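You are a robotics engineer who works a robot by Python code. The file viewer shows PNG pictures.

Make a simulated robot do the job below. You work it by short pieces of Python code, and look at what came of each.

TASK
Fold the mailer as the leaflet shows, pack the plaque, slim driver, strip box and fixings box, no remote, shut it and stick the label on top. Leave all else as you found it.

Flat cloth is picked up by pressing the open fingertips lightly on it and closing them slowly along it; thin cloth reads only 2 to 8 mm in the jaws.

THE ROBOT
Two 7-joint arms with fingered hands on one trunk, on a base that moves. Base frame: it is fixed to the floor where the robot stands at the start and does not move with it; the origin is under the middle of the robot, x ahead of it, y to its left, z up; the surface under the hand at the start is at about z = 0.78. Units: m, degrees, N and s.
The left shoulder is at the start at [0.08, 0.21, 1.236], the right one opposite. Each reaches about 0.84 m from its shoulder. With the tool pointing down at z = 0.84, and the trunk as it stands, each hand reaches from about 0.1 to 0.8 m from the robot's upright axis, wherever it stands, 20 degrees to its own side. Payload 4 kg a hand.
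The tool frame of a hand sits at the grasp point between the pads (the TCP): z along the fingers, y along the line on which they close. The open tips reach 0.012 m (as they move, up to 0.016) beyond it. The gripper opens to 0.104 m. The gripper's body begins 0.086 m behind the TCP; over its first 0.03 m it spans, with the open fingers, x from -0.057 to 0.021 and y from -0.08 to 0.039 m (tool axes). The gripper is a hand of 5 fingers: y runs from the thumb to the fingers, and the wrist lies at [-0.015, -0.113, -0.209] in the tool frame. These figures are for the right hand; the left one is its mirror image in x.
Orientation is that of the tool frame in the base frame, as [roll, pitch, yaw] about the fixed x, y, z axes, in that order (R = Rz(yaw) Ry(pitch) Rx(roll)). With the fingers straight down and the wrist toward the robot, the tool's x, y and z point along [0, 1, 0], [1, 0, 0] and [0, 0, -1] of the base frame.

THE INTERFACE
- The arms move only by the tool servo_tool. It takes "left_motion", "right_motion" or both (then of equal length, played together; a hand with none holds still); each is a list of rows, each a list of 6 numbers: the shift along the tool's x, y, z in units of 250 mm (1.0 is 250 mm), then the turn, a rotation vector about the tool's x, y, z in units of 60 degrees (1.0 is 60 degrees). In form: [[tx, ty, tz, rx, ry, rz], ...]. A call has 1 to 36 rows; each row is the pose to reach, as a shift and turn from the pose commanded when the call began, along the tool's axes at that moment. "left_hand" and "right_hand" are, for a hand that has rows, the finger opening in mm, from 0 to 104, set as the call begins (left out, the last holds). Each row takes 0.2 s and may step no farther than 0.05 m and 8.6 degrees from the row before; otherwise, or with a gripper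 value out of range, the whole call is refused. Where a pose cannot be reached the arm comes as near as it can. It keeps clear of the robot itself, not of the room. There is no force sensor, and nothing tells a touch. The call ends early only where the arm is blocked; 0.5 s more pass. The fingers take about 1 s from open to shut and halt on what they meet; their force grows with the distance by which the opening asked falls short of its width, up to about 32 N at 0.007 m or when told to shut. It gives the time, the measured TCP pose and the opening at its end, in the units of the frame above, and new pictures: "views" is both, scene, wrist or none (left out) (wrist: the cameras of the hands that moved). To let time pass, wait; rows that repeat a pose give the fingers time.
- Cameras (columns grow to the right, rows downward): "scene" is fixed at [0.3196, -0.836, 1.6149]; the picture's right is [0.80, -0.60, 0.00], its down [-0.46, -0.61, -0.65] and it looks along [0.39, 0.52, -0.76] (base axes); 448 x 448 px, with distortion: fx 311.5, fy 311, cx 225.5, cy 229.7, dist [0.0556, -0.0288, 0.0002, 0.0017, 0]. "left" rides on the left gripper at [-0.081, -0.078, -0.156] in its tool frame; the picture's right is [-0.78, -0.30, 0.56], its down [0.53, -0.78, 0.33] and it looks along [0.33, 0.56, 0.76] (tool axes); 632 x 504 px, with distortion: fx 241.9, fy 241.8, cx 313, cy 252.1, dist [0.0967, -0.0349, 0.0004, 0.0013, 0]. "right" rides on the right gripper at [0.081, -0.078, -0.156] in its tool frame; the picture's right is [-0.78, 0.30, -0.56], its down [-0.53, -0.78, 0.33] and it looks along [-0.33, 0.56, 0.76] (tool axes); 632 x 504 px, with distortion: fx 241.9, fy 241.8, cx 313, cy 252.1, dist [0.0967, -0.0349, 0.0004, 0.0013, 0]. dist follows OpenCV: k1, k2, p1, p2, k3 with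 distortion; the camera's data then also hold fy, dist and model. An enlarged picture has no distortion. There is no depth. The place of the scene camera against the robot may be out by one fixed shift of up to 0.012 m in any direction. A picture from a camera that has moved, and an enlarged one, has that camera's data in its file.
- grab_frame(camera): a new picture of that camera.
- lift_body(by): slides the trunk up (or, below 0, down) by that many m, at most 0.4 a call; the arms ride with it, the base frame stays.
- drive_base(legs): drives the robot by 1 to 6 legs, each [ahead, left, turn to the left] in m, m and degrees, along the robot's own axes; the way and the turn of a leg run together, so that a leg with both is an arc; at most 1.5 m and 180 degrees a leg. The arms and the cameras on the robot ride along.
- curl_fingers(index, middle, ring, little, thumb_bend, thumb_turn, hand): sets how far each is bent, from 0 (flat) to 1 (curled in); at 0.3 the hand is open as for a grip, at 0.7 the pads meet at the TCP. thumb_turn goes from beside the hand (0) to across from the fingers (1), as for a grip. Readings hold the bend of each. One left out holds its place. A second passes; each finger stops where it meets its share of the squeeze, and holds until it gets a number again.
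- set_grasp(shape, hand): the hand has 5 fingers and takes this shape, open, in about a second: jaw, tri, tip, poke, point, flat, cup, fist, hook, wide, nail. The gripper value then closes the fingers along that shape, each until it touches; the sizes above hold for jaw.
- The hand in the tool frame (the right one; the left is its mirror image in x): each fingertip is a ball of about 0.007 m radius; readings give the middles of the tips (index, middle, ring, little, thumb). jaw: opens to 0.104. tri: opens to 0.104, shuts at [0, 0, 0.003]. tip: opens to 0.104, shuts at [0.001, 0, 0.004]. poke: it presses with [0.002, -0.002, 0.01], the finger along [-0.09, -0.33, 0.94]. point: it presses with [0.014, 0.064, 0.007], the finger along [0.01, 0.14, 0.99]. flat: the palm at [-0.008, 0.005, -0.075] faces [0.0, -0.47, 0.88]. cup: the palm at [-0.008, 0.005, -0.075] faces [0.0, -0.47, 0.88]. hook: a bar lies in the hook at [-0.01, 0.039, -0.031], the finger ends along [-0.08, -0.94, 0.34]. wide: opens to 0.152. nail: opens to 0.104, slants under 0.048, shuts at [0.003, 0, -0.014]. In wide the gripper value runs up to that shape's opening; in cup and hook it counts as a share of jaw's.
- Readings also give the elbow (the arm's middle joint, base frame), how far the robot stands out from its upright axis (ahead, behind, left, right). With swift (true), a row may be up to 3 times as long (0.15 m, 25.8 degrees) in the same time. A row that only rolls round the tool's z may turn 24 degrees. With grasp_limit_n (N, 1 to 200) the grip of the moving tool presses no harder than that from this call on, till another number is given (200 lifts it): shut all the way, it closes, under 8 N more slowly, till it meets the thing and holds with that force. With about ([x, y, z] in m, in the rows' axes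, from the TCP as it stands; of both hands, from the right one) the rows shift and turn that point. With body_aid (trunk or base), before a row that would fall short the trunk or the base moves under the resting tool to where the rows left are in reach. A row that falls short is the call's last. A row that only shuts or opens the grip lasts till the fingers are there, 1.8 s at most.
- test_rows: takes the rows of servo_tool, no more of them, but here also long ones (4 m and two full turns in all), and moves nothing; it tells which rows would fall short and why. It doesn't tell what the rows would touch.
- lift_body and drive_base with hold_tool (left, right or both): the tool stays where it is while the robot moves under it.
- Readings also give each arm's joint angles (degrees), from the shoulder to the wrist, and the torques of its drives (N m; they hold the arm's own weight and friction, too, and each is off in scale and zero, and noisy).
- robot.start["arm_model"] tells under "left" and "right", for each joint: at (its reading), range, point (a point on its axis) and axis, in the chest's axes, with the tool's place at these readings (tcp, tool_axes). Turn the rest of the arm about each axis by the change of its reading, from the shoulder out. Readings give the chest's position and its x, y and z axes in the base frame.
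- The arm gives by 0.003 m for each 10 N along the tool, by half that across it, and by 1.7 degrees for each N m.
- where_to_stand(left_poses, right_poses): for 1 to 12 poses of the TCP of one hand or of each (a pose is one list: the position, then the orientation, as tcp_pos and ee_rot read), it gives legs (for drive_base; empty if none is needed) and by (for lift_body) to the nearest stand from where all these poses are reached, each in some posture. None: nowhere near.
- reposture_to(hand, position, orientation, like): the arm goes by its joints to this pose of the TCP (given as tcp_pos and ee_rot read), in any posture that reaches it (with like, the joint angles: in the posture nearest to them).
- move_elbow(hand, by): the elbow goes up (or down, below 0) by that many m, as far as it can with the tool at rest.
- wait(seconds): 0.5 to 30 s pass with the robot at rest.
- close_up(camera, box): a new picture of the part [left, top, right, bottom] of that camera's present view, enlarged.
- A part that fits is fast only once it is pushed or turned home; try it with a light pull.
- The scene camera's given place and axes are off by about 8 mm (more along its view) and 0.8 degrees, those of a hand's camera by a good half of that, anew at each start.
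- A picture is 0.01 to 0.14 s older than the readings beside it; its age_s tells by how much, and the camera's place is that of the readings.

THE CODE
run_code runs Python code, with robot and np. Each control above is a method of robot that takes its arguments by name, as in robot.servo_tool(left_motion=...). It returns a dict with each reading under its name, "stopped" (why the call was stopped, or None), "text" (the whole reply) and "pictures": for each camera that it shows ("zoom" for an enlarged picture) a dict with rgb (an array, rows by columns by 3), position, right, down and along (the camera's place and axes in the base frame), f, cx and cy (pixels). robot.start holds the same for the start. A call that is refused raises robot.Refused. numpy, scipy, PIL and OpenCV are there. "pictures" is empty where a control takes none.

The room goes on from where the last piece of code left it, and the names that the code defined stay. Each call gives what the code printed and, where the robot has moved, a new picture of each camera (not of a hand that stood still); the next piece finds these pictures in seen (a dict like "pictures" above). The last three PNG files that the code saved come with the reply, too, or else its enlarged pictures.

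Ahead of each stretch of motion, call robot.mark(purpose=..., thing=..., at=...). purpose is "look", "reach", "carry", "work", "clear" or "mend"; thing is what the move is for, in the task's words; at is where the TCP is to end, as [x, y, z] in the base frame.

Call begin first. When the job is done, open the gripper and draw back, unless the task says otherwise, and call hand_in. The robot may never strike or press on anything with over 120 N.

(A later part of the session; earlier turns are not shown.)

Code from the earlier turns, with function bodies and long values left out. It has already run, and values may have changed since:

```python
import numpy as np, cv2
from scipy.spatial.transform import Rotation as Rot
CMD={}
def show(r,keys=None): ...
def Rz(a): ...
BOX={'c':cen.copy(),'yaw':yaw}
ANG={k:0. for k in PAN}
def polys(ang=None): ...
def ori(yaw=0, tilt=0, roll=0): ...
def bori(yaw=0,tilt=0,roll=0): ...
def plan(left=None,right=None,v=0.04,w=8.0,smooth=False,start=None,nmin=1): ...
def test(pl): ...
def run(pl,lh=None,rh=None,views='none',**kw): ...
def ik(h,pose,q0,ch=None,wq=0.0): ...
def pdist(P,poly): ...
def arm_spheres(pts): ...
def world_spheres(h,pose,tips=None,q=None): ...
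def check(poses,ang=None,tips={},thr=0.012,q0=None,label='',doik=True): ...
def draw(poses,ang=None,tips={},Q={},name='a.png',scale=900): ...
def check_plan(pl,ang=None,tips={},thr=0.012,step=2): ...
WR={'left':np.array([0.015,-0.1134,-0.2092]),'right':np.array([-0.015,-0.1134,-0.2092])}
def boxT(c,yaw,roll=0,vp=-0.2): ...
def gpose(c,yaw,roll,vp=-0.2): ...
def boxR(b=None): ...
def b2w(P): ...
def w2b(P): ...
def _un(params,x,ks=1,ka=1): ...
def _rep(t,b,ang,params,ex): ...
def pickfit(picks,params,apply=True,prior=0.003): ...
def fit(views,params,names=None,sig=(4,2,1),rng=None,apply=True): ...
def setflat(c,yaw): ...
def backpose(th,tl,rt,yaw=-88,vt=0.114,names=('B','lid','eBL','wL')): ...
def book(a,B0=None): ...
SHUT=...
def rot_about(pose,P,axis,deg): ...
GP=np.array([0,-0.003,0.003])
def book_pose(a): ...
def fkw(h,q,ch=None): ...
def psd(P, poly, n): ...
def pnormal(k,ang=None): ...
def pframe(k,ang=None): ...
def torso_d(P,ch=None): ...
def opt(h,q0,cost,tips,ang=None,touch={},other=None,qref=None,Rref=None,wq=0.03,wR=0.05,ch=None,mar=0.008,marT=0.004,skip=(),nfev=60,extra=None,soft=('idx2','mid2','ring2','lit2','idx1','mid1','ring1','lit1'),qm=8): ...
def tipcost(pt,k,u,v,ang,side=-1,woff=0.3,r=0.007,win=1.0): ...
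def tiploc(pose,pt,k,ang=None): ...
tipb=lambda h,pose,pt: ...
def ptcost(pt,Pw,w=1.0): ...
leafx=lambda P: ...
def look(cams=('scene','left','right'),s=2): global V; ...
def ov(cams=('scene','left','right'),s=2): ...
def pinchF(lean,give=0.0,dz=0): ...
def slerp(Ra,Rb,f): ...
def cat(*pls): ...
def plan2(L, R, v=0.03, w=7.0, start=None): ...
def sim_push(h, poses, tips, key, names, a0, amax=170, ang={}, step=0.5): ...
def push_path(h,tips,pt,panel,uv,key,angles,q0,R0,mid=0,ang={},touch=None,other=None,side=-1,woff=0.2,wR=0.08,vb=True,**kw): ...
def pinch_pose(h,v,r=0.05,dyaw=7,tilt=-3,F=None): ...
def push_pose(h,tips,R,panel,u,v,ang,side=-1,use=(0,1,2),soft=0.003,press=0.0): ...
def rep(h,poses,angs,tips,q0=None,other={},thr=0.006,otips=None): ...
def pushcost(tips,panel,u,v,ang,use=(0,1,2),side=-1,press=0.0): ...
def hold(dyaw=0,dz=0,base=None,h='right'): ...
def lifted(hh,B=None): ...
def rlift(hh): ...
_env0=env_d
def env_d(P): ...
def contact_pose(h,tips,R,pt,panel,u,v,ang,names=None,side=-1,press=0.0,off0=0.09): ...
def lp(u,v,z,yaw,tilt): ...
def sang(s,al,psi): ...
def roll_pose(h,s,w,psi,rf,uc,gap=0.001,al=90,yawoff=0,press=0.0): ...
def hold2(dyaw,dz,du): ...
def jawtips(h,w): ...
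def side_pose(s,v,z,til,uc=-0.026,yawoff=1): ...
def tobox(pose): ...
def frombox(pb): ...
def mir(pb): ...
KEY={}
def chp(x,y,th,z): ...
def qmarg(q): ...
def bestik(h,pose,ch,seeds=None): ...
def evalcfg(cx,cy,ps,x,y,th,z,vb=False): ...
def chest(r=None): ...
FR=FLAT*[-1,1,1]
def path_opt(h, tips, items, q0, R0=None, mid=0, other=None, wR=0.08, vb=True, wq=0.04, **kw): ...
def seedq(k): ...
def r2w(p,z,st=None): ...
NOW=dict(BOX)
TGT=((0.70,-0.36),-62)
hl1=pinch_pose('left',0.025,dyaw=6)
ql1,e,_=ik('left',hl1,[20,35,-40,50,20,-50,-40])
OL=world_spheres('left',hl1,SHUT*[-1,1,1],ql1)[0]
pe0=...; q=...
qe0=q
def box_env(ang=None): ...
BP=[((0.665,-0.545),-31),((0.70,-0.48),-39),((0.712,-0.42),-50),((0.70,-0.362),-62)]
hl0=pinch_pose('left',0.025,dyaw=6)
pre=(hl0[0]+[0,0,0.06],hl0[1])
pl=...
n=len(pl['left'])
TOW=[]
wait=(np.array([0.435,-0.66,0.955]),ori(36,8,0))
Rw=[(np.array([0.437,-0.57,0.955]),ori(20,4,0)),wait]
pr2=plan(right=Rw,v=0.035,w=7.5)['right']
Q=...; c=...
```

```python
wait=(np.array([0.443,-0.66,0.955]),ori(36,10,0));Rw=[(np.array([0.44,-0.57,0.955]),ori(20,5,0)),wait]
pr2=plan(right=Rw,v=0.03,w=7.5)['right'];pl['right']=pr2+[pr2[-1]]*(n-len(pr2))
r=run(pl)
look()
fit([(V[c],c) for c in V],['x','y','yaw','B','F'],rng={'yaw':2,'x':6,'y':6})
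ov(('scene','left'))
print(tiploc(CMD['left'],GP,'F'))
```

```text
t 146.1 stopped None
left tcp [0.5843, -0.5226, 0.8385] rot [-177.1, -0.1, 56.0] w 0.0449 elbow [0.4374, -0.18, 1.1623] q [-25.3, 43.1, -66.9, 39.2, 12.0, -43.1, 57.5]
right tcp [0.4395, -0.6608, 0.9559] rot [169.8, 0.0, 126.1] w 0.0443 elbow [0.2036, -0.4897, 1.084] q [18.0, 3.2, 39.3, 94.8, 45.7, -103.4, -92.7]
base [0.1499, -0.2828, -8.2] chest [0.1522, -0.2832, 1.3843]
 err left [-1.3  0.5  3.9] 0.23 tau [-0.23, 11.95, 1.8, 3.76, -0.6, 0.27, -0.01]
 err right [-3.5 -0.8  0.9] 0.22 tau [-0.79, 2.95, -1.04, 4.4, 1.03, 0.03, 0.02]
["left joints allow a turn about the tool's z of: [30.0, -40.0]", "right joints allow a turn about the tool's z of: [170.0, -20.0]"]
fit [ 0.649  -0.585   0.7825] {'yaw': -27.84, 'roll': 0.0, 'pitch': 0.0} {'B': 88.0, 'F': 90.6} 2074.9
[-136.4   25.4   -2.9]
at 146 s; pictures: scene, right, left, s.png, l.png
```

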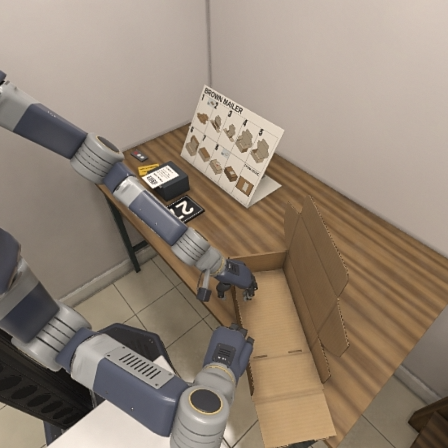

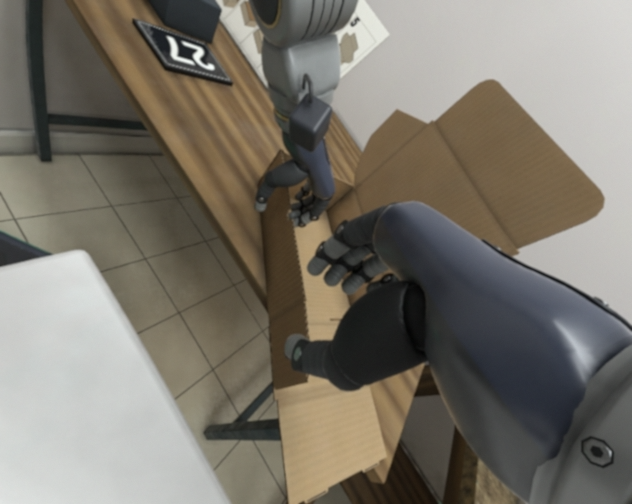

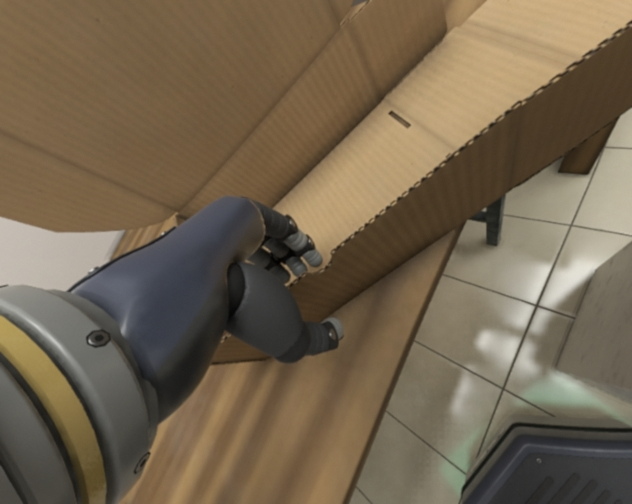

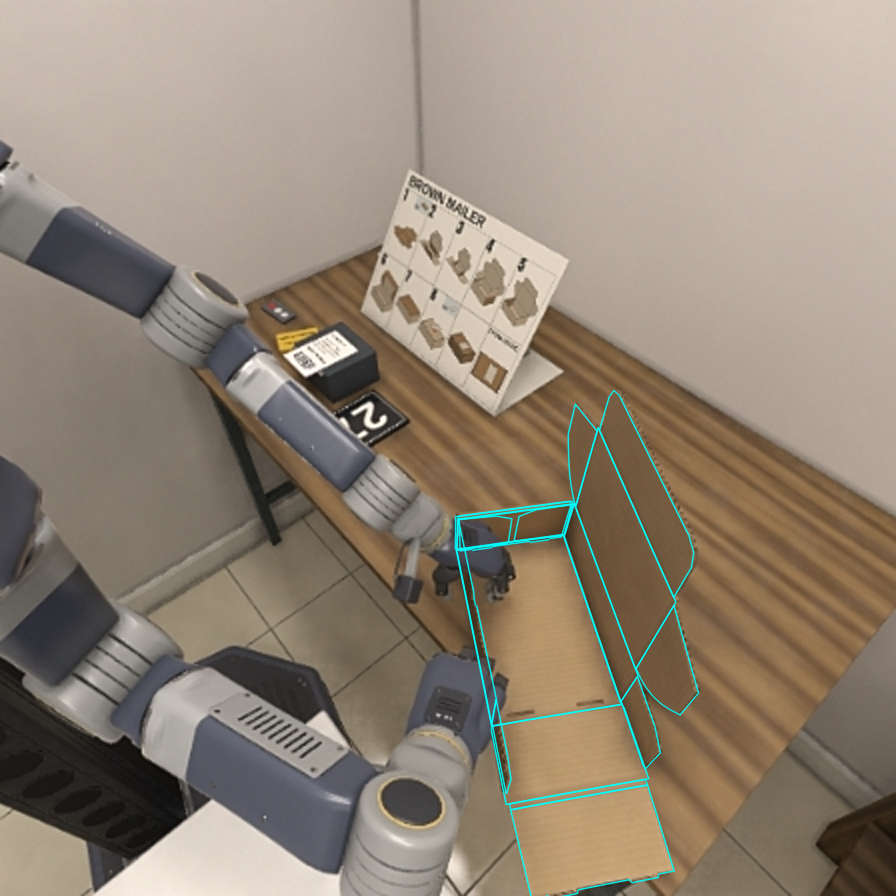

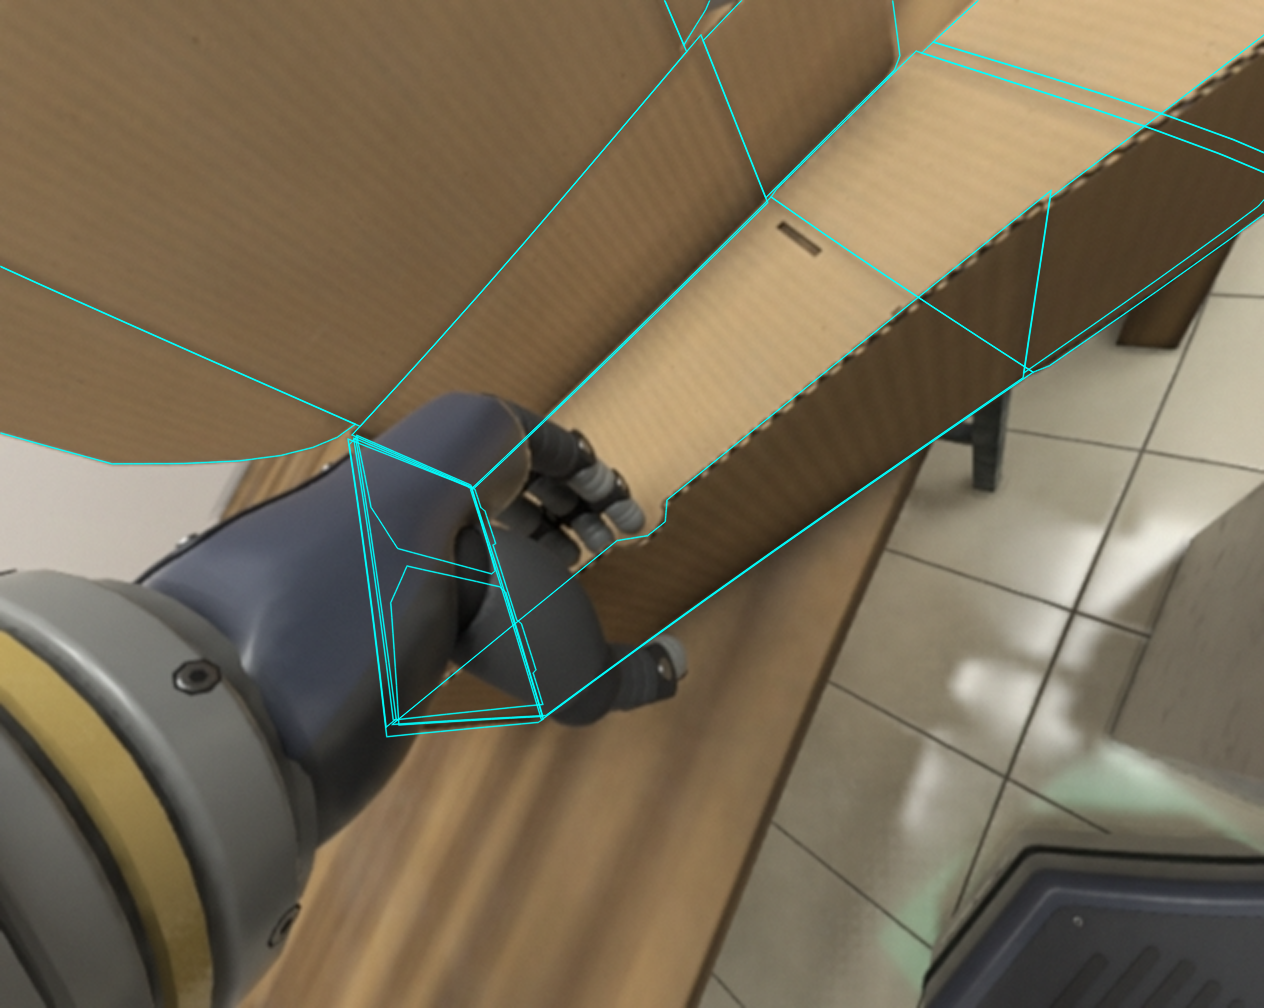

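```python
r=run({'left':[CMD['left']]},lh=0,grasp_limit_n=25)
print(r['left_fingertips'])
dz=r['left_tcp_pos'][2]-CMD['left'][0][2]
T=[(p[0]+[0,0,dz+0.0008],p[1]) for p in TOW]
pl=plan(left=T,v=0.026,w=5,smooth=True);print(len(pl['left']));t=test(pl)
robot.mark(purpose='carry',thing='mailer, turned so its right side faces the robot',at=T[-1][0].round(3).tolist())
r=run(pl)
setflat(*TGT)
look()
fit([(V[c],c) for c in V],['x','y','yaw','B','F'],rng={'yaw':10,'x':16,'y':16})
ov()
```

```text
t 148.9 stopped None
left tcp [0.5842, -0.5227, 0.8385] rot [-177.3, -0.2, 55.8] w 0.0005 elbow [0.4374, -0.18, 1.1623] q [-25.3, 43.1, -67.0, 39.3, 12.0, -43.0, 57.4]
right tcp [0.4407, -0.6599, 0.9554] rot [169.8, 0.0, 126.1] w 0.0443 elbow [0.2033, -0.4876, 1.0863] q [17.9, 3.0, 39.2, 95.0, 45.8, -103.4, -92.6]
base [0.1499, -0.2828, -8.2] chest [0.1521, -0.2831, 1.3843]
 err left [-1.4  0.4  3.9] 0.53 tau [-0.02, 11.52, 1.74, 3.68, -0.57, 0.27, 0.04]
["left joints allow a turn about the tool's z of: [30.0, -40.0]"]
[[-0.0047, 0.0059, 0.0031], [0.0083, 0.0029, 0.0046], [0.027, 0.001, -0.0003], [0.042, 0.0021, -0.0121], [-0.0009, -0.0072, 0.0026]]
11
every row is in reach
left fingertips at the last pose, as now bent (base frame): [[0.679, -0.282, 0.838], [0.69, -0.275, 0.838], [0.706, -0.266, 0.842], [0.72, -0.262, 0.854], [0.677, -0.269, 0.84]]
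t 151.6 stopped None
left tcp [0.6791, -0.2745, 0.843] rot [-177.1, -0.1, 22.1] w 0.0 elbow [0.4413, 0.0119, 1.1636] q [30.5, 42.4, -84.4, 53.5, 72.7, -39.7, -46.2]
right tcp [0.4398, -0.6589, 0.9559] rot [169.8, 0.0, 126.1] w 0.0443 elbow [0.2054, -0.4894, 1.0856] q [18.0, 3.2, 39.3, 95.0, 45.7, -103.6, -92.6]
base [0.15, -0.2828, -8.2] chest [0.1538, -0.2808, 1.3829]
 err left [-2.7  0.7  3.7] 0.17 tau [-0.71, 9.9, 2.74, 3.64, 0.72, 0.36, -0.07]
["left joints allow a turn about the tool's z of: [50.0, -140.0]"]
fit [ 0.7118 -0.3554  0.7825] {'yaw': -53.89, 'roll': 0.0, 'pitch': 0.0} {'B': 86.8, 'F': 93.1} 2221.9
at 152 s; pictures: scene, left, s.png, l.png, r.png
```

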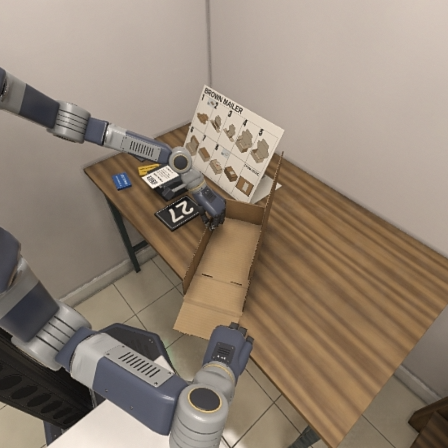

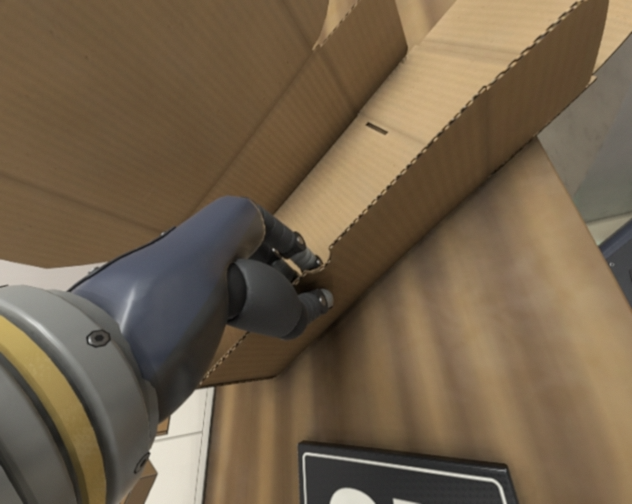

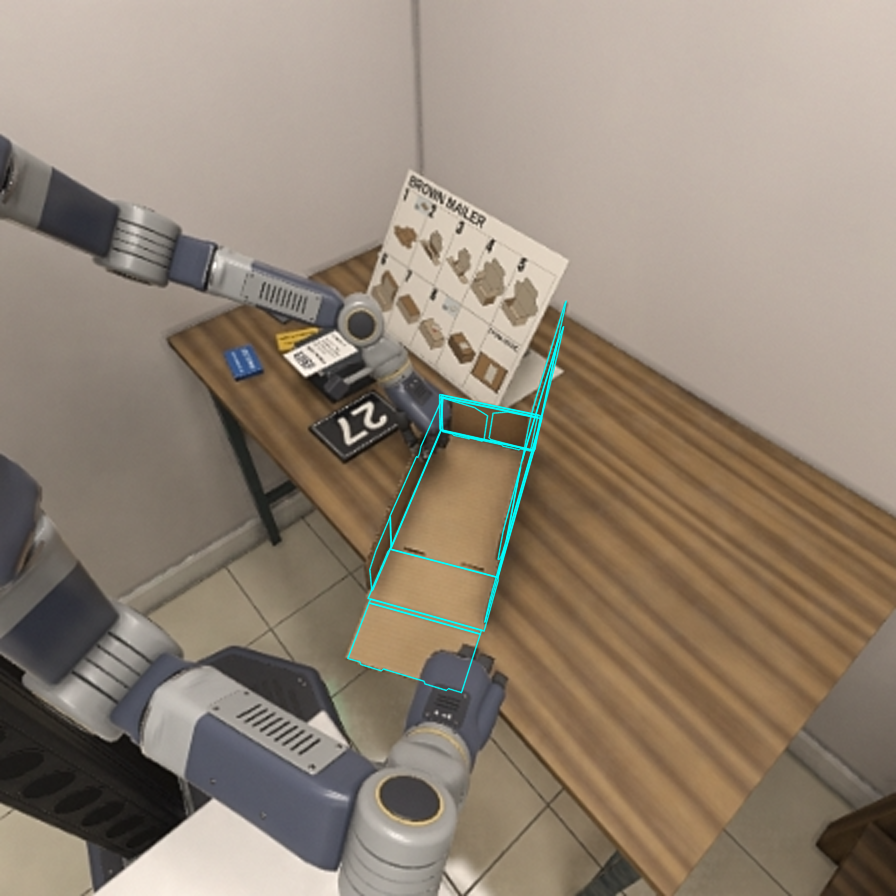

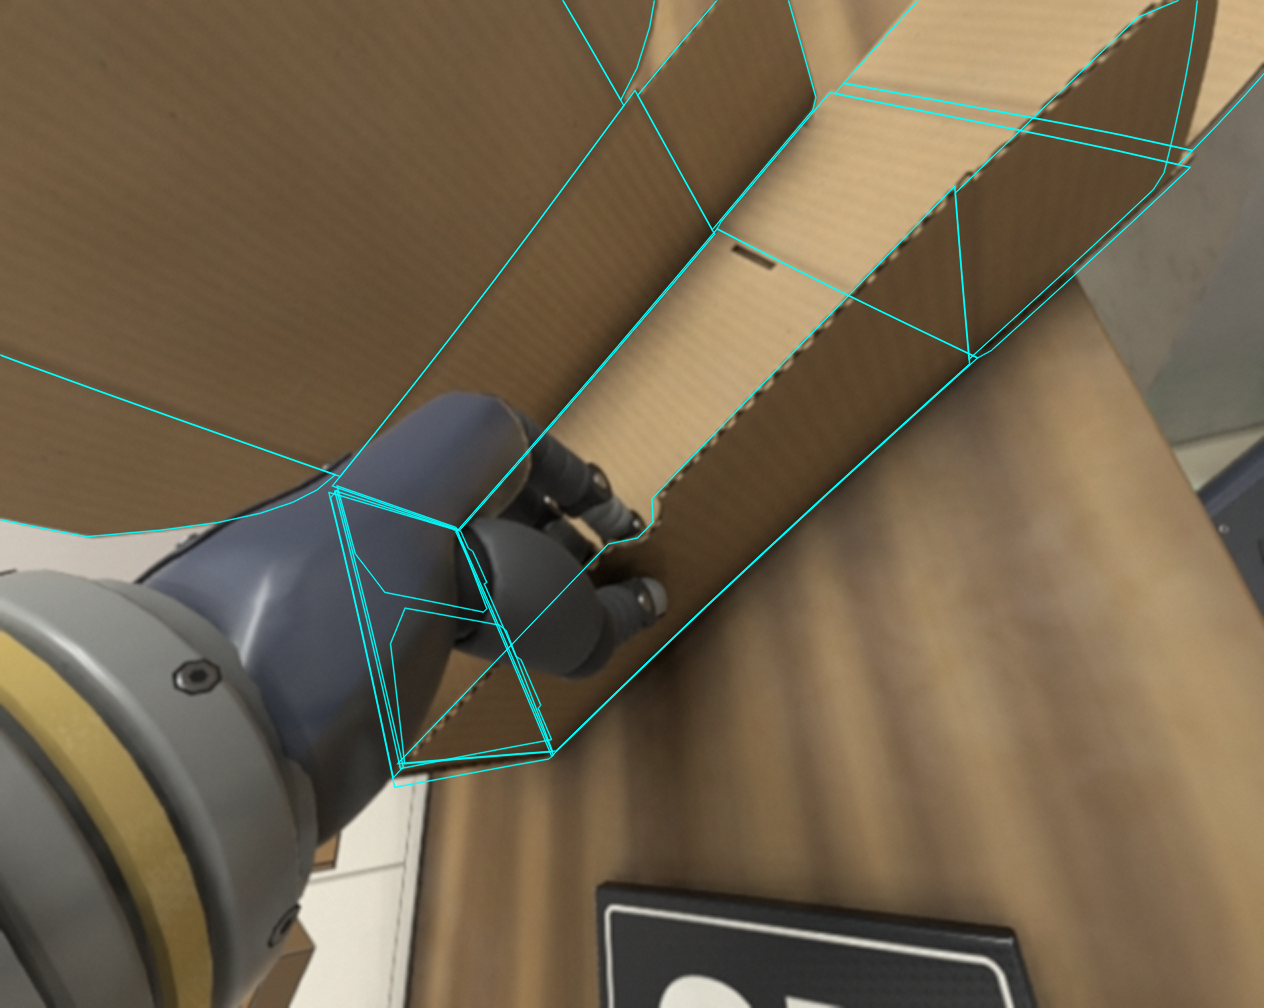

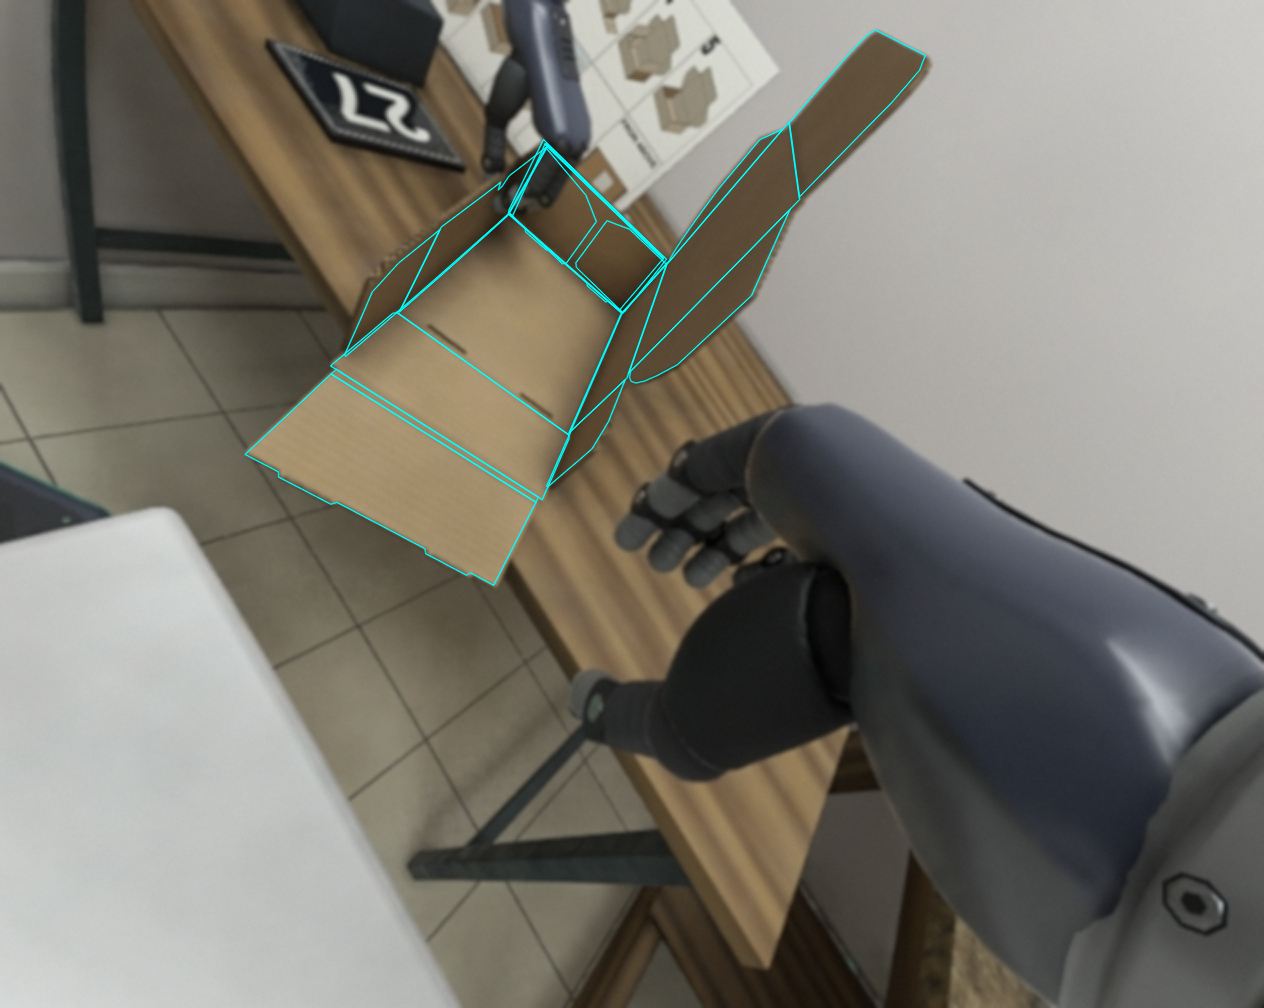

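```python
robot.mark(purpose='reach',thing='mailer right back ear',at=[0.57,-0.63,0.81])
r=robot.set_grasp(shape='flat',hand='right');show(r);print(r['right_fingertips'],r['right_bend'])
ANG.update(F=90,B=87.5)
OL=world_spheres('left',CMD['left'],None,np.array(r['left_joint angles']))[0]
NOW=dict(BOX);NOW['c']=BOX['c'].copy()
PINL=b2w([-0.0865,0.025,0])
def yawed(y,Pp=None):
    Pp=PINL if Pp is None else Pp;setflat((Pp+Rz(y)@[0.0865,-0.025,0])[:2],y)
PH=[0,15,30,45,60,75,90,105,118,128];YW=np.interp(PH,[0,15,45,90,128],[-54,-58,-59,-56,-54])
yawed(-54)
q,pe0,c=opt('right',qe0,pushcost(FR,'eBR',120,-192,{'eBR':0},press=-0.012),FR,{'eBR':0},other=OL,Rref=bori(80,0,0),wR=0.04,wq=0.0,qm=18,marT=0.004);qe0=q
print(c,q.round(),pe0[0].round(3),Rot.from_matrix(pe0[1]).as_euler('xyz',degrees=True).round(),[tiploc(pe0,FR[i],'eBR').round().tolist() for i in range(5)])
Re=bori(66,2,0);EB=[]
for a,y in zip(PH,YW):
    yawed(y);EB.append(push_pose('right',FR,slerp(pe0[1],Re,np.interp(a,[0,30,128],[0,0.1,1])),'eBR',120,-np.interp(a,[0,128],[192,187]),{'eBR':a}))
pl=plan(right=[(pe0[0]+[-0.03,-0.02,0.06],slerp(CMD['right'][1],pe0[1],0.8)),pe0],v=0.035,w=7.5)
yawed(-54);Q=rep('right',pl['right'],[{}]*len(pl['right']),FR,thr=0.025)
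for a,y,p in zip(PH,YW,EB):
    yawed(y);Q=check({'right':p},{'eBR':a},{'right':FR},0.01,Q,str(a));print('     ',[tiploc(p,FR[i],'eBR',{'eBR':a}).round().tolist() for i in (0,1,2,4)])
BOX.update(NOW)
```

```text
t 152.5 stopped None
left tcp [0.6801, -0.2753, 0.8417] rot [-176.9, -0.1, 22.1] w 0.0 elbow [0.4413, 0.0119, 1.1636] q [30.3, 42.5, -84.3, 53.2, 72.7, -39.7, -46.3]
right tcp [0.4397, -0.6592, 0.9558] rot [169.8, 0.0, 126.1] w 0.0962 elbow [0.2054, -0.4894, 1.0856] q [18.0, 3.2, 39.3, 95.0, 45.7, -103.6, -92.6]
base [0.1499, -0.2828, -8.2] chest [0.1537, -0.2813, 1.3829]
[[0.0112, 0.0923, -0.0201], [-0.0113, 0.0989, -0.0125], [-0.0324, 0.0941, -0.0211], [-0.054, 0.073, -0.0327], [0.0471, 0.0542, -0.0452]] [0.04, 0.05, 0.03, 0.05, 0.33, 0.12]
1.2579296467758572 [  11.   22.   25.   52.   27.  -70. -120.] [ 0.588 -0.648  0.806] [-174.   14.  153.] [[120.0, -192.0, -20.0], [124.0, -172.0, -34.0], [135.0, -170.0, -55.0], [153.0, -183.0, -82.0], [141.0, -240.0, -3.0]]
 r q[16, 6, 37, 90, 41, -99, -97] el[0.22, -0.5, 1.08]
 r q[14, 9, 35, 85, 38, -96, -101] el[0.23, -0.5, 1.08]
 r q[13, 12, 33, 79, 34, -92, -106] el[0.25, -0.51, 1.09]
 r q[12, 16, 31, 72, 31, -87, -110] el[0.26, -0.51, 1.09]
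 r q[12, 18, 29, 66, 28, -82, -114] el[0.28, -0.52, 1.09]
 r q[11, 20, 28, 59, 27, -77, -117] el[0.28, -0.52, 1.09]; r.idx2-eBR 15
 r q[10, 22, 27, 52, 26, -71, -120] el[0.29, -0.52, 1.1]; r.idx2-eBR 14
0 r q[8, 19, 27, 55, 27, -71, -119] el[0.28, -0.52, 1.09]; r.idx2-eBR 1
      [[120.0, -192.0, -8.0], [124.0, -172.0, -22.0], [135.0, -170.0, -43.0], [141.0, -240.0, 9.0]]
15 r q[4, 11, 28, 64, 31, -70, -114] el[0.24, -0.5, 1.08]; r.arm-cab 14; r.idx2-eBR 2
      [[120.0, -194.0, -8.0], [123.0, -171.0, -15.0], [135.0, -162.0, -35.0], [141.0, -245.0, -6.0]]
30 r q[1, 5, 27, 69, 34, -68, -110] el[0.21, -0.49, 1.08]; r.arm-cab 7; r.idx2-eBR 1
      [[119.0, -200.0, -8.0], [122.0, -176.0, -10.0], [134.0, -163.0, -28.0], [140.0, -250.0, -18.0]]
45 r q[-4, -2, 25, 75, 38, -62, -100] el[0.17, -0.49, 1.08]; r.arm-cab -5; r.mid2-eBR 1
      [[118.0, -206.0, -10.0], [121.0, -182.0, -8.0], [132.0, -166.0, -25.0], [139.0, -254.0, -28.0]]
60 r q[-6, -6, 22, 77, 40, -54, -89] el[0.15, -0.49, 1.09]; r.arm-cab -6; r.mid2-eBR 2
      [[118.0, -209.0, -13.0], [120.0, -186.0, -8.0], [130.0, -168.0, -23.0], [138.0, -254.0, -37.0]]
75 r q[-8, -9, 17, 79, 39, -47, -77] el[0.13, -0.49, 1.09]; r.arm-cab -6; r.mid2-eBR 1
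      [[118.0, -210.0, -16.0], [120.0, -188.0, -8.0], [129.0, -168.0, -21.0], [139.0, -252.0, -46.0]]
90 r q[-9, -10, 12, 79, 35, -41, -63] el[0.13, -0.5, 1.09]; r.arm-cab 9; r.mid2-eBR 1
      [[118.0, -210.0, -19.0], [120.0, -188.0, -8.0], [128.0, -167.0, -19.0], [139.0, -247.0, -54.0]]
105 r q[-9, -10, 7, 78, 28, -36, -47] el[0.13, -0.5, 1.09]; r.arm-cab 28; r.mid2-eBR 2
      [[118.0, -210.0, -21.0], [120.0, -189.0, -8.0], [126.0, -167.0, -16.0], [140.0, -240.0, -62.0]]
118 r q[-9, -8, 2, 77, 20, -33, -32] el[0.14, -0.5, 1.09]; r.mid2-eBR 2
      [[118.0, -210.0, -24.0], [119.0, -191.0, -8.0], [125.0, -168.0, -14.0], [141.0, -235.0, -67.0]]
128 r q[-8, -7, -2, 76, 12, -31, -19] el[0.14, -0.5, 1.09]; r.mid2-eBR 1
      [[118.0, -211.0, -25.0], [119.0, -193.0, -8.0], [124.0, -170.0, -11.0], [142.0, -232.0, -71.0]]
at 152 s; pictures: scene, right
```

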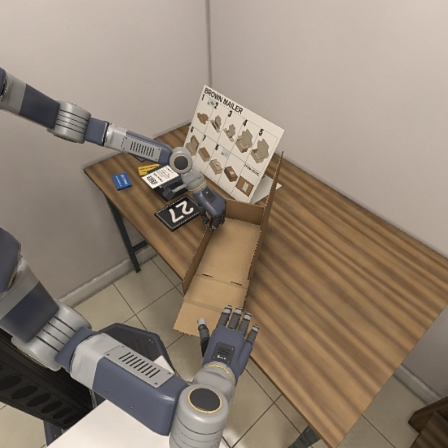

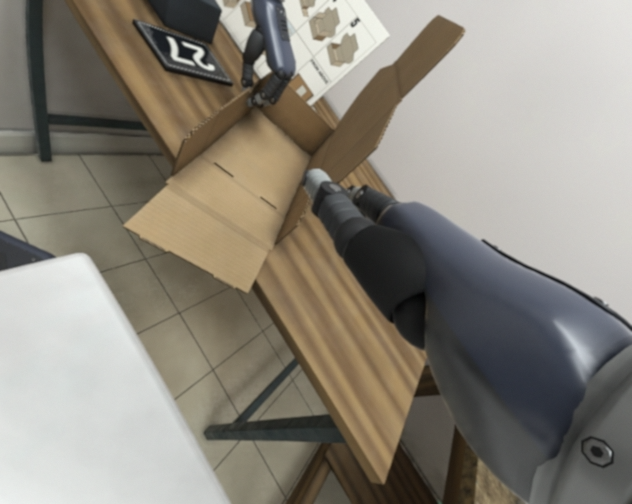

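```python
def withz(cost,zmin,h='right',w=0.3):
    return lambda p,R,q: np.r_[cost(p,R,q),w*1000*max(0,zmin-(p+R@WR[h])[2])]
yawed(-54)
q,pe0,c=opt('right',qe0,withz(pushcost(FR,'eBR',122,-193,{'eBR':0},press=-0.012),1.07),FR,{'eBR':0},other=OL,Rref=bori(85,-10,0),wR=0.04,wq=0.0,qm=18,marT=0.008,mar=0.016);qe0=q
print(c,q.round(),pe0[0].round(3),(pe0[0]+pe0[1]@WR['right']).round(3),Rot.from_matrix(pe0[1]).as_euler('xyz',degrees=True).round(),[tiploc(pe0,FR[i],'eBR').round().tolist() for i in range(5)])
Rm_=bori(92,-16,0);Re=bori(66,-8,0);EB=[]
def Rear(a): return slerp(pe0[1],Rm_,np.interp(a,[0,15,65],[0,0.1,1])) if a<65 else slerp(Rm_,Re,(a-65)/63)
for a,y in zip(PH,YW):
    yawed(y);EB.append(push_pose('right',FR,Rear(a),'eBR',122,-np.interp(a,[0,128],[193,187]),{'eBR':a}))
pl=plan(right=[(pe0[0]+[-0.03,-0.025,0.06],slerp(CMD['right'][1],pe0[1],0.8)),pe0],v=0.035,w=7.5)
yawed(-54);Q=rep('right',pl['right'],[{}]*len(pl['right']),FR,thr=0.025)
def cabd(h,q):
    A=arm_spheres(fkw(h,q)[2]);return round(float((_env0(A[:,:3])['cab']-A[:,3]).min()),3)
for a,y,p in zip(PH,YW,EB):
    yawed(y);Q=check({'right':p},{'eBR':a},{'right':FR},0.012,Q,str(a));print('     ',cabd('right',Q['right']),[tiploc(p,FR[i],'eBR',{'eBR':a}).round().tolist() for i in (0,1,2,4)])
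BOX.update(NOW)
```

```text
1.4898125212851347 [   6.   24.   18.   57.   10.  -74. -106.] [ 0.596 -0.65   0.834] [ 0.563 -0.668  1.069] [-158.   10.  162.] [[122.0, -194.0, -21.0], [121.0, -172.0, -32.0], [133.0, -165.0, -52.0], [155.0, -171.0, -78.0], [155.0, -235.0, -5.0]]
 r q[15, 7, 36, 92, 39, -101, -95] el[0.22, -0.5, 1.08]
 r q[14, 10, 34, 89, 34, -99, -98] el[0.24, -0.5, 1.08]
 r q[12, 13, 31, 85, 28, -96, -100] el[0.25, -0.51, 1.09]
 r q[11, 16, 28, 80, 23, -93, -103] el[0.27, -0.51, 1.09]
 r q[10, 20, 26, 75, 18, -90, -105] el[0.28, -0.52, 1.09]
 r q[8, 22, 23, 70, 14, -86, -106] el[0.29, -0.52, 1.1]
 r q[6, 23, 21, 64, 12, -80, -107] el[0.3, -0.52, 1.1]; r.idx2-eBR 17
 r q[5, 24, 20, 57, 9, -74, -107] el[0.3, -0.52, 1.1]; r.idx2-eBR 14
0 r q[3, 22, 19, 60, 10, -75, -105] el[0.29, -0.51, 1.1]; r.idx2-eBR 1
      0.06 [[122.0, -194.0, -8.0], [121.0, -172.0, -20.0], [133.0, -165.0, -40.0], [155.0, -235.0, 8.0]]
15 r q[0, 14, 20, 69, 12, -76, -100] el[0.26, -0.5, 1.09]; r.idx2-eBR 2
      0.049 [[122.0, -196.0, -8.0], [121.0, -172.0, -14.0], [133.0, -160.0, -31.0], [155.0, -240.0, -5.0]]
30 r q[-3, 9, 21, 75, 15, -75, -89] el[0.23, -0.5, 1.08]; r.idx2-eBR 1
      0.045 [[123.0, -199.0, -8.0], [121.0, -175.0, -11.0], [132.0, -160.0, -28.0], [156.0, -243.0, -12.0]]
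45 r q[-7, 4, 20, 79, 17, -74, -76] el[0.2, -0.49, 1.08]; r.mid2-eBR 1
      0.041 [[123.0, -204.0, -9.0], [121.0, -180.0, -8.0], [130.0, -163.0, -24.0], [157.0, -246.0, -19.0]]
60 r q[-9, 1, 19, 81, 18, -71, -63] el[0.19, -0.49, 1.08]; r.mid2-eBR 2
      0.044 [[124.0, -207.0, -11.0], [121.0, -183.0, -8.0], [129.0, -165.0, -23.0], [159.0, -248.0, -26.0]]
75 r q[-12, -2, 17, 83, 18, -67, -52] el[0.17, -0.5, 1.08]; r.mid2-eBR 1
      0.047 [[124.0, -210.0, -14.0], [122.0, -187.0, -8.0], [129.0, -167.0, -21.0], [159.0, -248.0, -35.0]]
90 r q[-14, -3, 14, 83, 16, -61, -41] el[0.16, -0.5, 1.08]; r.mid2-eBR 2
      0.052 [[124.0, -211.0, -17.0], [122.0, -188.0, -8.0], [129.0, -167.0, -18.0], [157.0, -246.0, -45.0]]
105 r q[-16, -4, 11, 83, 13, -55, -30] el[0.16, -0.5, 1.08]; r.mid2-eBR 2
      0.06 [[123.0, -211.0, -20.0], [121.0, -190.0, -8.0], [129.0, -167.0, -15.0], [155.0, -241.0, -54.0]]
118 r q[-18, -3, 9, 81, 9, -51, -19] el[0.16, -0.5, 1.08]; r.mid2-eBR 2
      0.067 [[122.0, -211.0, -23.0], [121.0, -192.0, -8.0], [128.0, -169.0, -13.0], [153.0, -237.0, -61.0]]
128 r q[-19, -2, 7, 79, 5, -48, -10] el[0.17, -0.5, 1.08]; r.mid2-eBR 1
      0.071 [[122.0, -212.0, -25.0], [120.0, -195.0, -8.0], [126.0, -171.0, -11.0], [152.0, -234.0, -66.0]]
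at 152 s; pictures: none, as the robot has not moved
```

```python
HL0=(CMD['left'][0]-[0,0,0.0055],CMD['left'][1])
def holdL(dyaw=0,dz=0,du=0):
    p=hold(dyaw,dz,base=HL0);return (p[0]+boxR()@[du,0,0],p[1])
n=len(pl['right']);pl['left']=plan(left=[holdL(0,0.003)],nmin=n)['left']
p2=plan2([holdL(y,0.003) for y in (0.5,3,5,5)],EB[:4],v=0.014,w=6,start={h:pl[h][-1] for h in pl})
pl=cat(pl,p2);print(len(pl['left']));t=test(pl)
r=run({h:pl[h][:n] for h in pl})
robot.mark(purpose='work',thing='mailer right back ear',at=EB[-1][0].round(3).tolist())
r=run(p2)
yawed(-58);ANG['eBR']=42
look()
fit([(V[c],c) for c in V],['x','y','yaw','B','F','eBR'],rng={'yaw':8,'x':10,'y':10,'eBR':25})
ov(('scene','left','right'))
print(r['right_fingertips'],[tiploc(CMD['right'],FR[i],'eBR').round().tolist() for i in (0,1,2,4)])
```

```text
17
every row is in reach
left fingertips at the last pose, as now bent (base frame): [[0.679, -0.283, 0.83], [0.693, -0.271, 0.83], [0.705, -0.263, 0.833], [0.719, -0.259, 0.845], [0.677, -0.269, 0.832]]
right fingertips at the last pose, as now bent (base frame): [[0.56, -0.493, 0.822], [0.581, -0.504, 0.814], [0.595, -0.518, 0.825], [0.6, -0.544, 0.844], [0.513, -0.49, 0.855]]
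t 154.6 stopped None
left tcp [0.6803, -0.2754, 0.838] rot [-177.2, -0.3, 21.8] w 0.0 elbow [0.4371, 0.0081, 1.1604] q [29.3, 42.2, -83.6, 51.8, 73.5, -39.2, -47.8]
right tcp [0.5961, -0.6462, 0.8345] rot [-158.1, 10.0, 162.0] w 0.0002 elbow [0.2995, -0.5187, 1.1026] q [5.5, 23.5, 17.8, 57.7, 10.4, -74.0, -106.2]
base [0.1499, -0.2828, -8.2] chest [0.1521, -0.2823, 1.3848]
 err right [-0.2  3.7  0.5] 0.2 tau [0.32, 6.97, -0.53, 4.78, 0.61, 0.1, -0.04]
 err left [-1.5 -0.2  7.2] 0.41 tau [-0.15, 7.96, 1.56, 0.26, -0.33, 0.25, -0.02]
["left joints allow a turn about the tool's z of: [40.0, -140.0]", "right joints allow a turn about the tool's z of: [60.0, -70.0]"]
t 157.6 stopped None
left tcp [0.6807, -0.2756, 0.8381] rot [-177.2, -0.5, 26.4] w 0.0 elbow [0.4375, 0.0105, 1.1632] q [30.6, 42.1, -86.0, 53.4, 69.8, -36.4, -39.6]
right tcp [0.5089, -0.5706, 0.8309] rot [-162.7, 3.9, 140.1] w 0.0002 elbow [0.2019, -0.4939, 1.0842] q [-3.6, 3.5, 17.1, 79.1, 17.2, -73.1, -76.1]
base [0.1499, -0.2828, -8.2] chest [0.1523, -0.2809, 1.384]
 err left [-1.4 -0.5  7.3] 0.81 tau [0.26, 8.37, 2.02, 1.21, -0.33, 0.41, 0.1]
 err right [-1.4  0.8  1.1] 0.11 tau [-0.44, 4.33, -0.79, 4.61, 0.74, 0.38, -0.01]
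["left joints allow a turn about the tool's z of: [50.0, -140.0]", "right joints allow a turn about the tool's z of: [210.0, -130.0]"]
fit [ 0.702  -0.3591  0.7825] {'yaw': -62.3, 'roll': 0.0, 'pitch': 0.0} {'B': 90.7, 'F': 90.1, 'eBR': 45.3} 1464.2
[[0.0129, 0.0971, -0.0259], [-0.0107, 0.1053, -0.0205], [-0.0316, 0.0983, -0.0247], [-0.0552, 0.0753, -0.0373], [0.0401, 0.0571, -0.0469]] [[126.0, -191.0, -15.0], [122.0, -167.0, -13.0], [131.0, -149.0, -27.0], [161.0, -232.0, -29.0]]
at 158 s; pictures: scene, right, left, s.png, l.png, r.png
```

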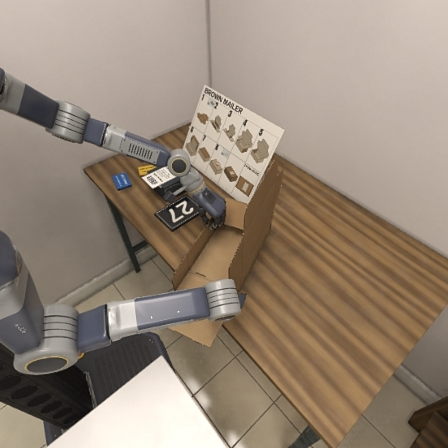

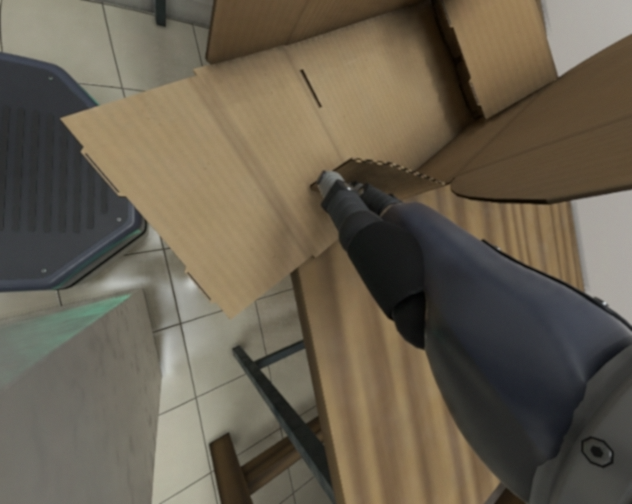

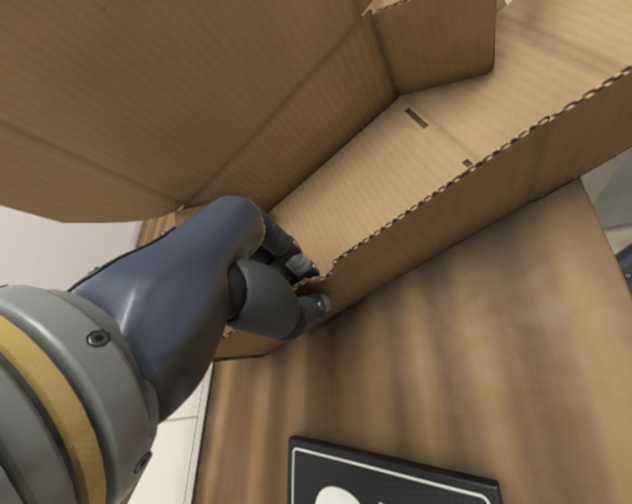

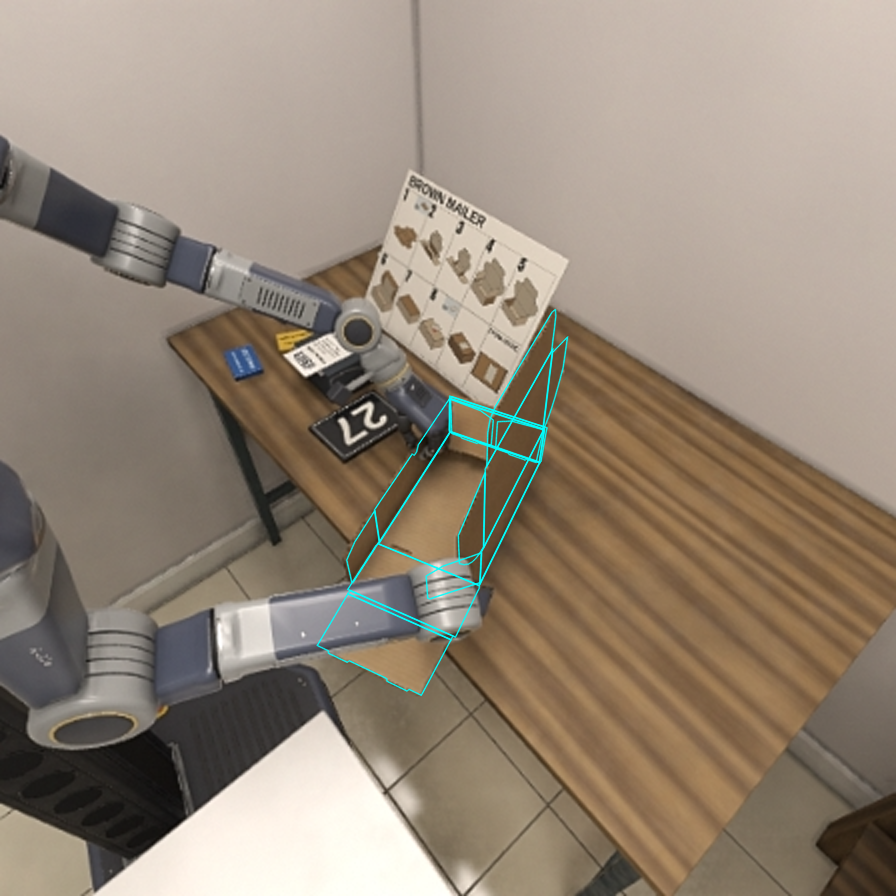

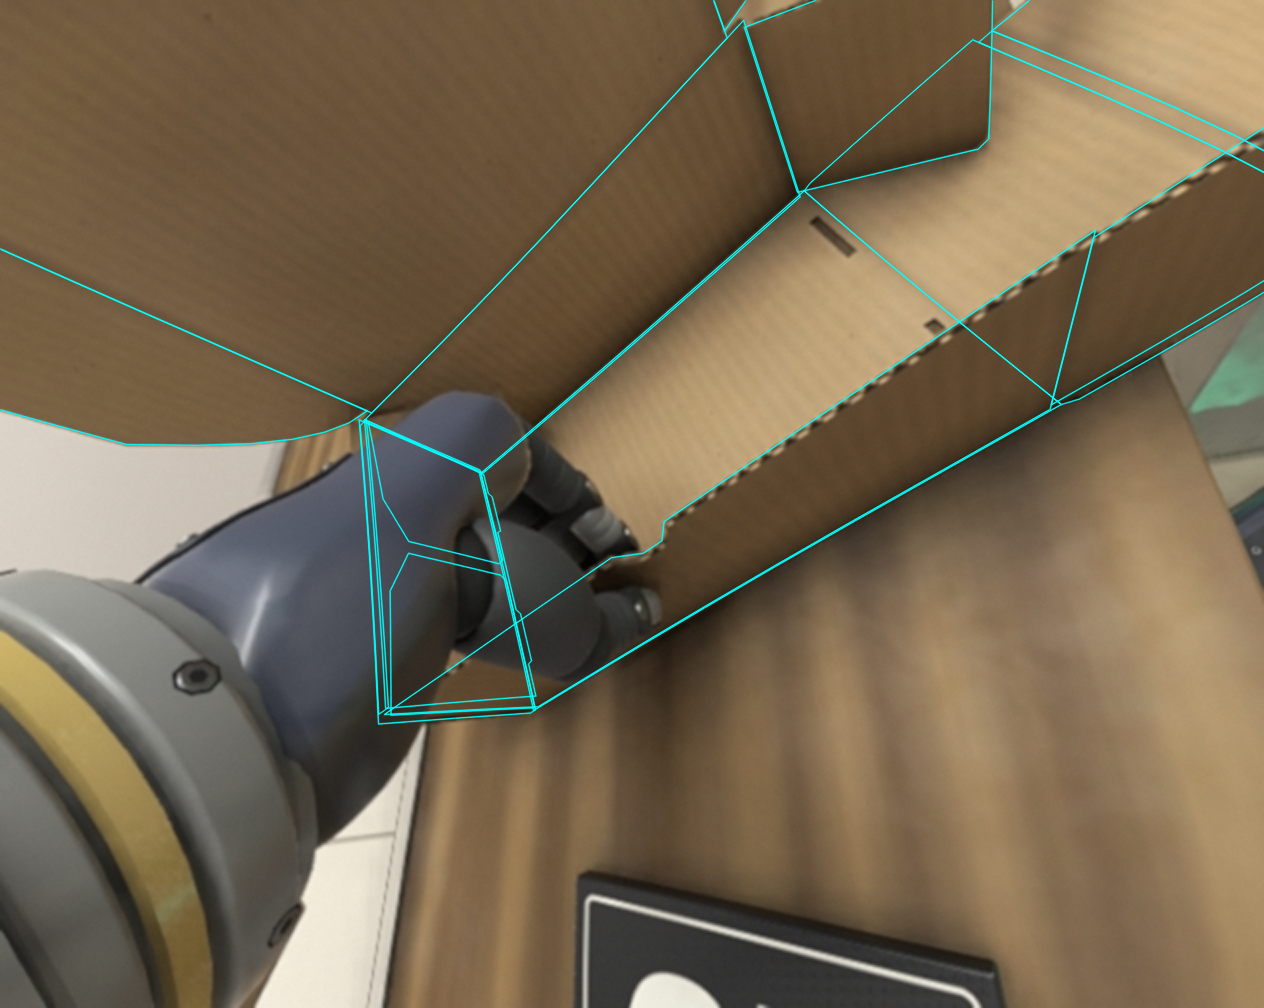

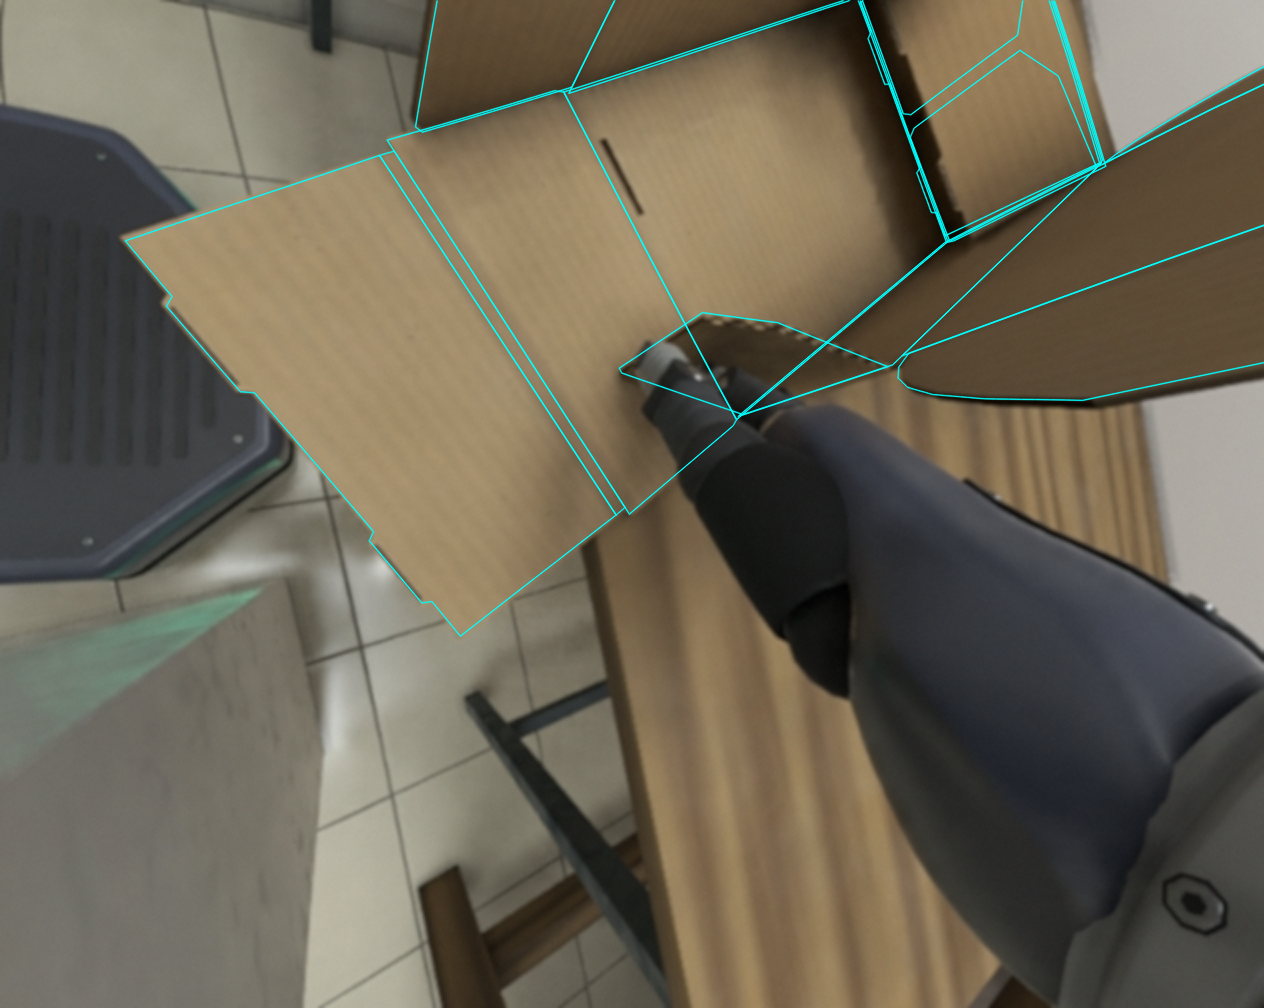

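```python
look()
print(BOX, ANG)
print({h:CMD[h] for h in CMD})
import inspect
ov(['scene','left','right'])
```

```text
{'c': array([ 0.702 , -0.3591,  0.7825]), 'yaw': np.float64(-62.29941813482088), 'roll': 0.0, 'pitch': 0.0} {'base': 0.0, 'F': np.float64(90.08461627410873), 'B': np.float64(90.73562055333291), 'eFL': 90, 'eFR': 0, 'eBL': 90, 'eBR': np.float64(45.33676050747346), 'oL': 89.5, 'sL': 90.0, 'iL': 90.0, 'oR': 0, 'sR': 0.0, 'iR': 0.0, 'lid': np.float64(1.2339463392782912), 'wL': 0, 'wR': 0, 'tuck': 0}
{'left': (array([ 0.6821, -0.2751,  0.8308]), array([[ 0.891 ,  0.4534, -0.0238],
       [ 0.454 , -0.8898,  0.0466],
       [-0.    , -0.0523, -0.9986]])), 'right': (array([ 0.5103, -0.5714,  0.8298]), array([[-0.7649,  0.6284, -0.142 ],
       [ 0.6406,  0.7185, -0.271 ],
       [-0.0682, -0.2983, -0.9521]]))}
at 158 s; pictures: s.png, l.png, r.png
```

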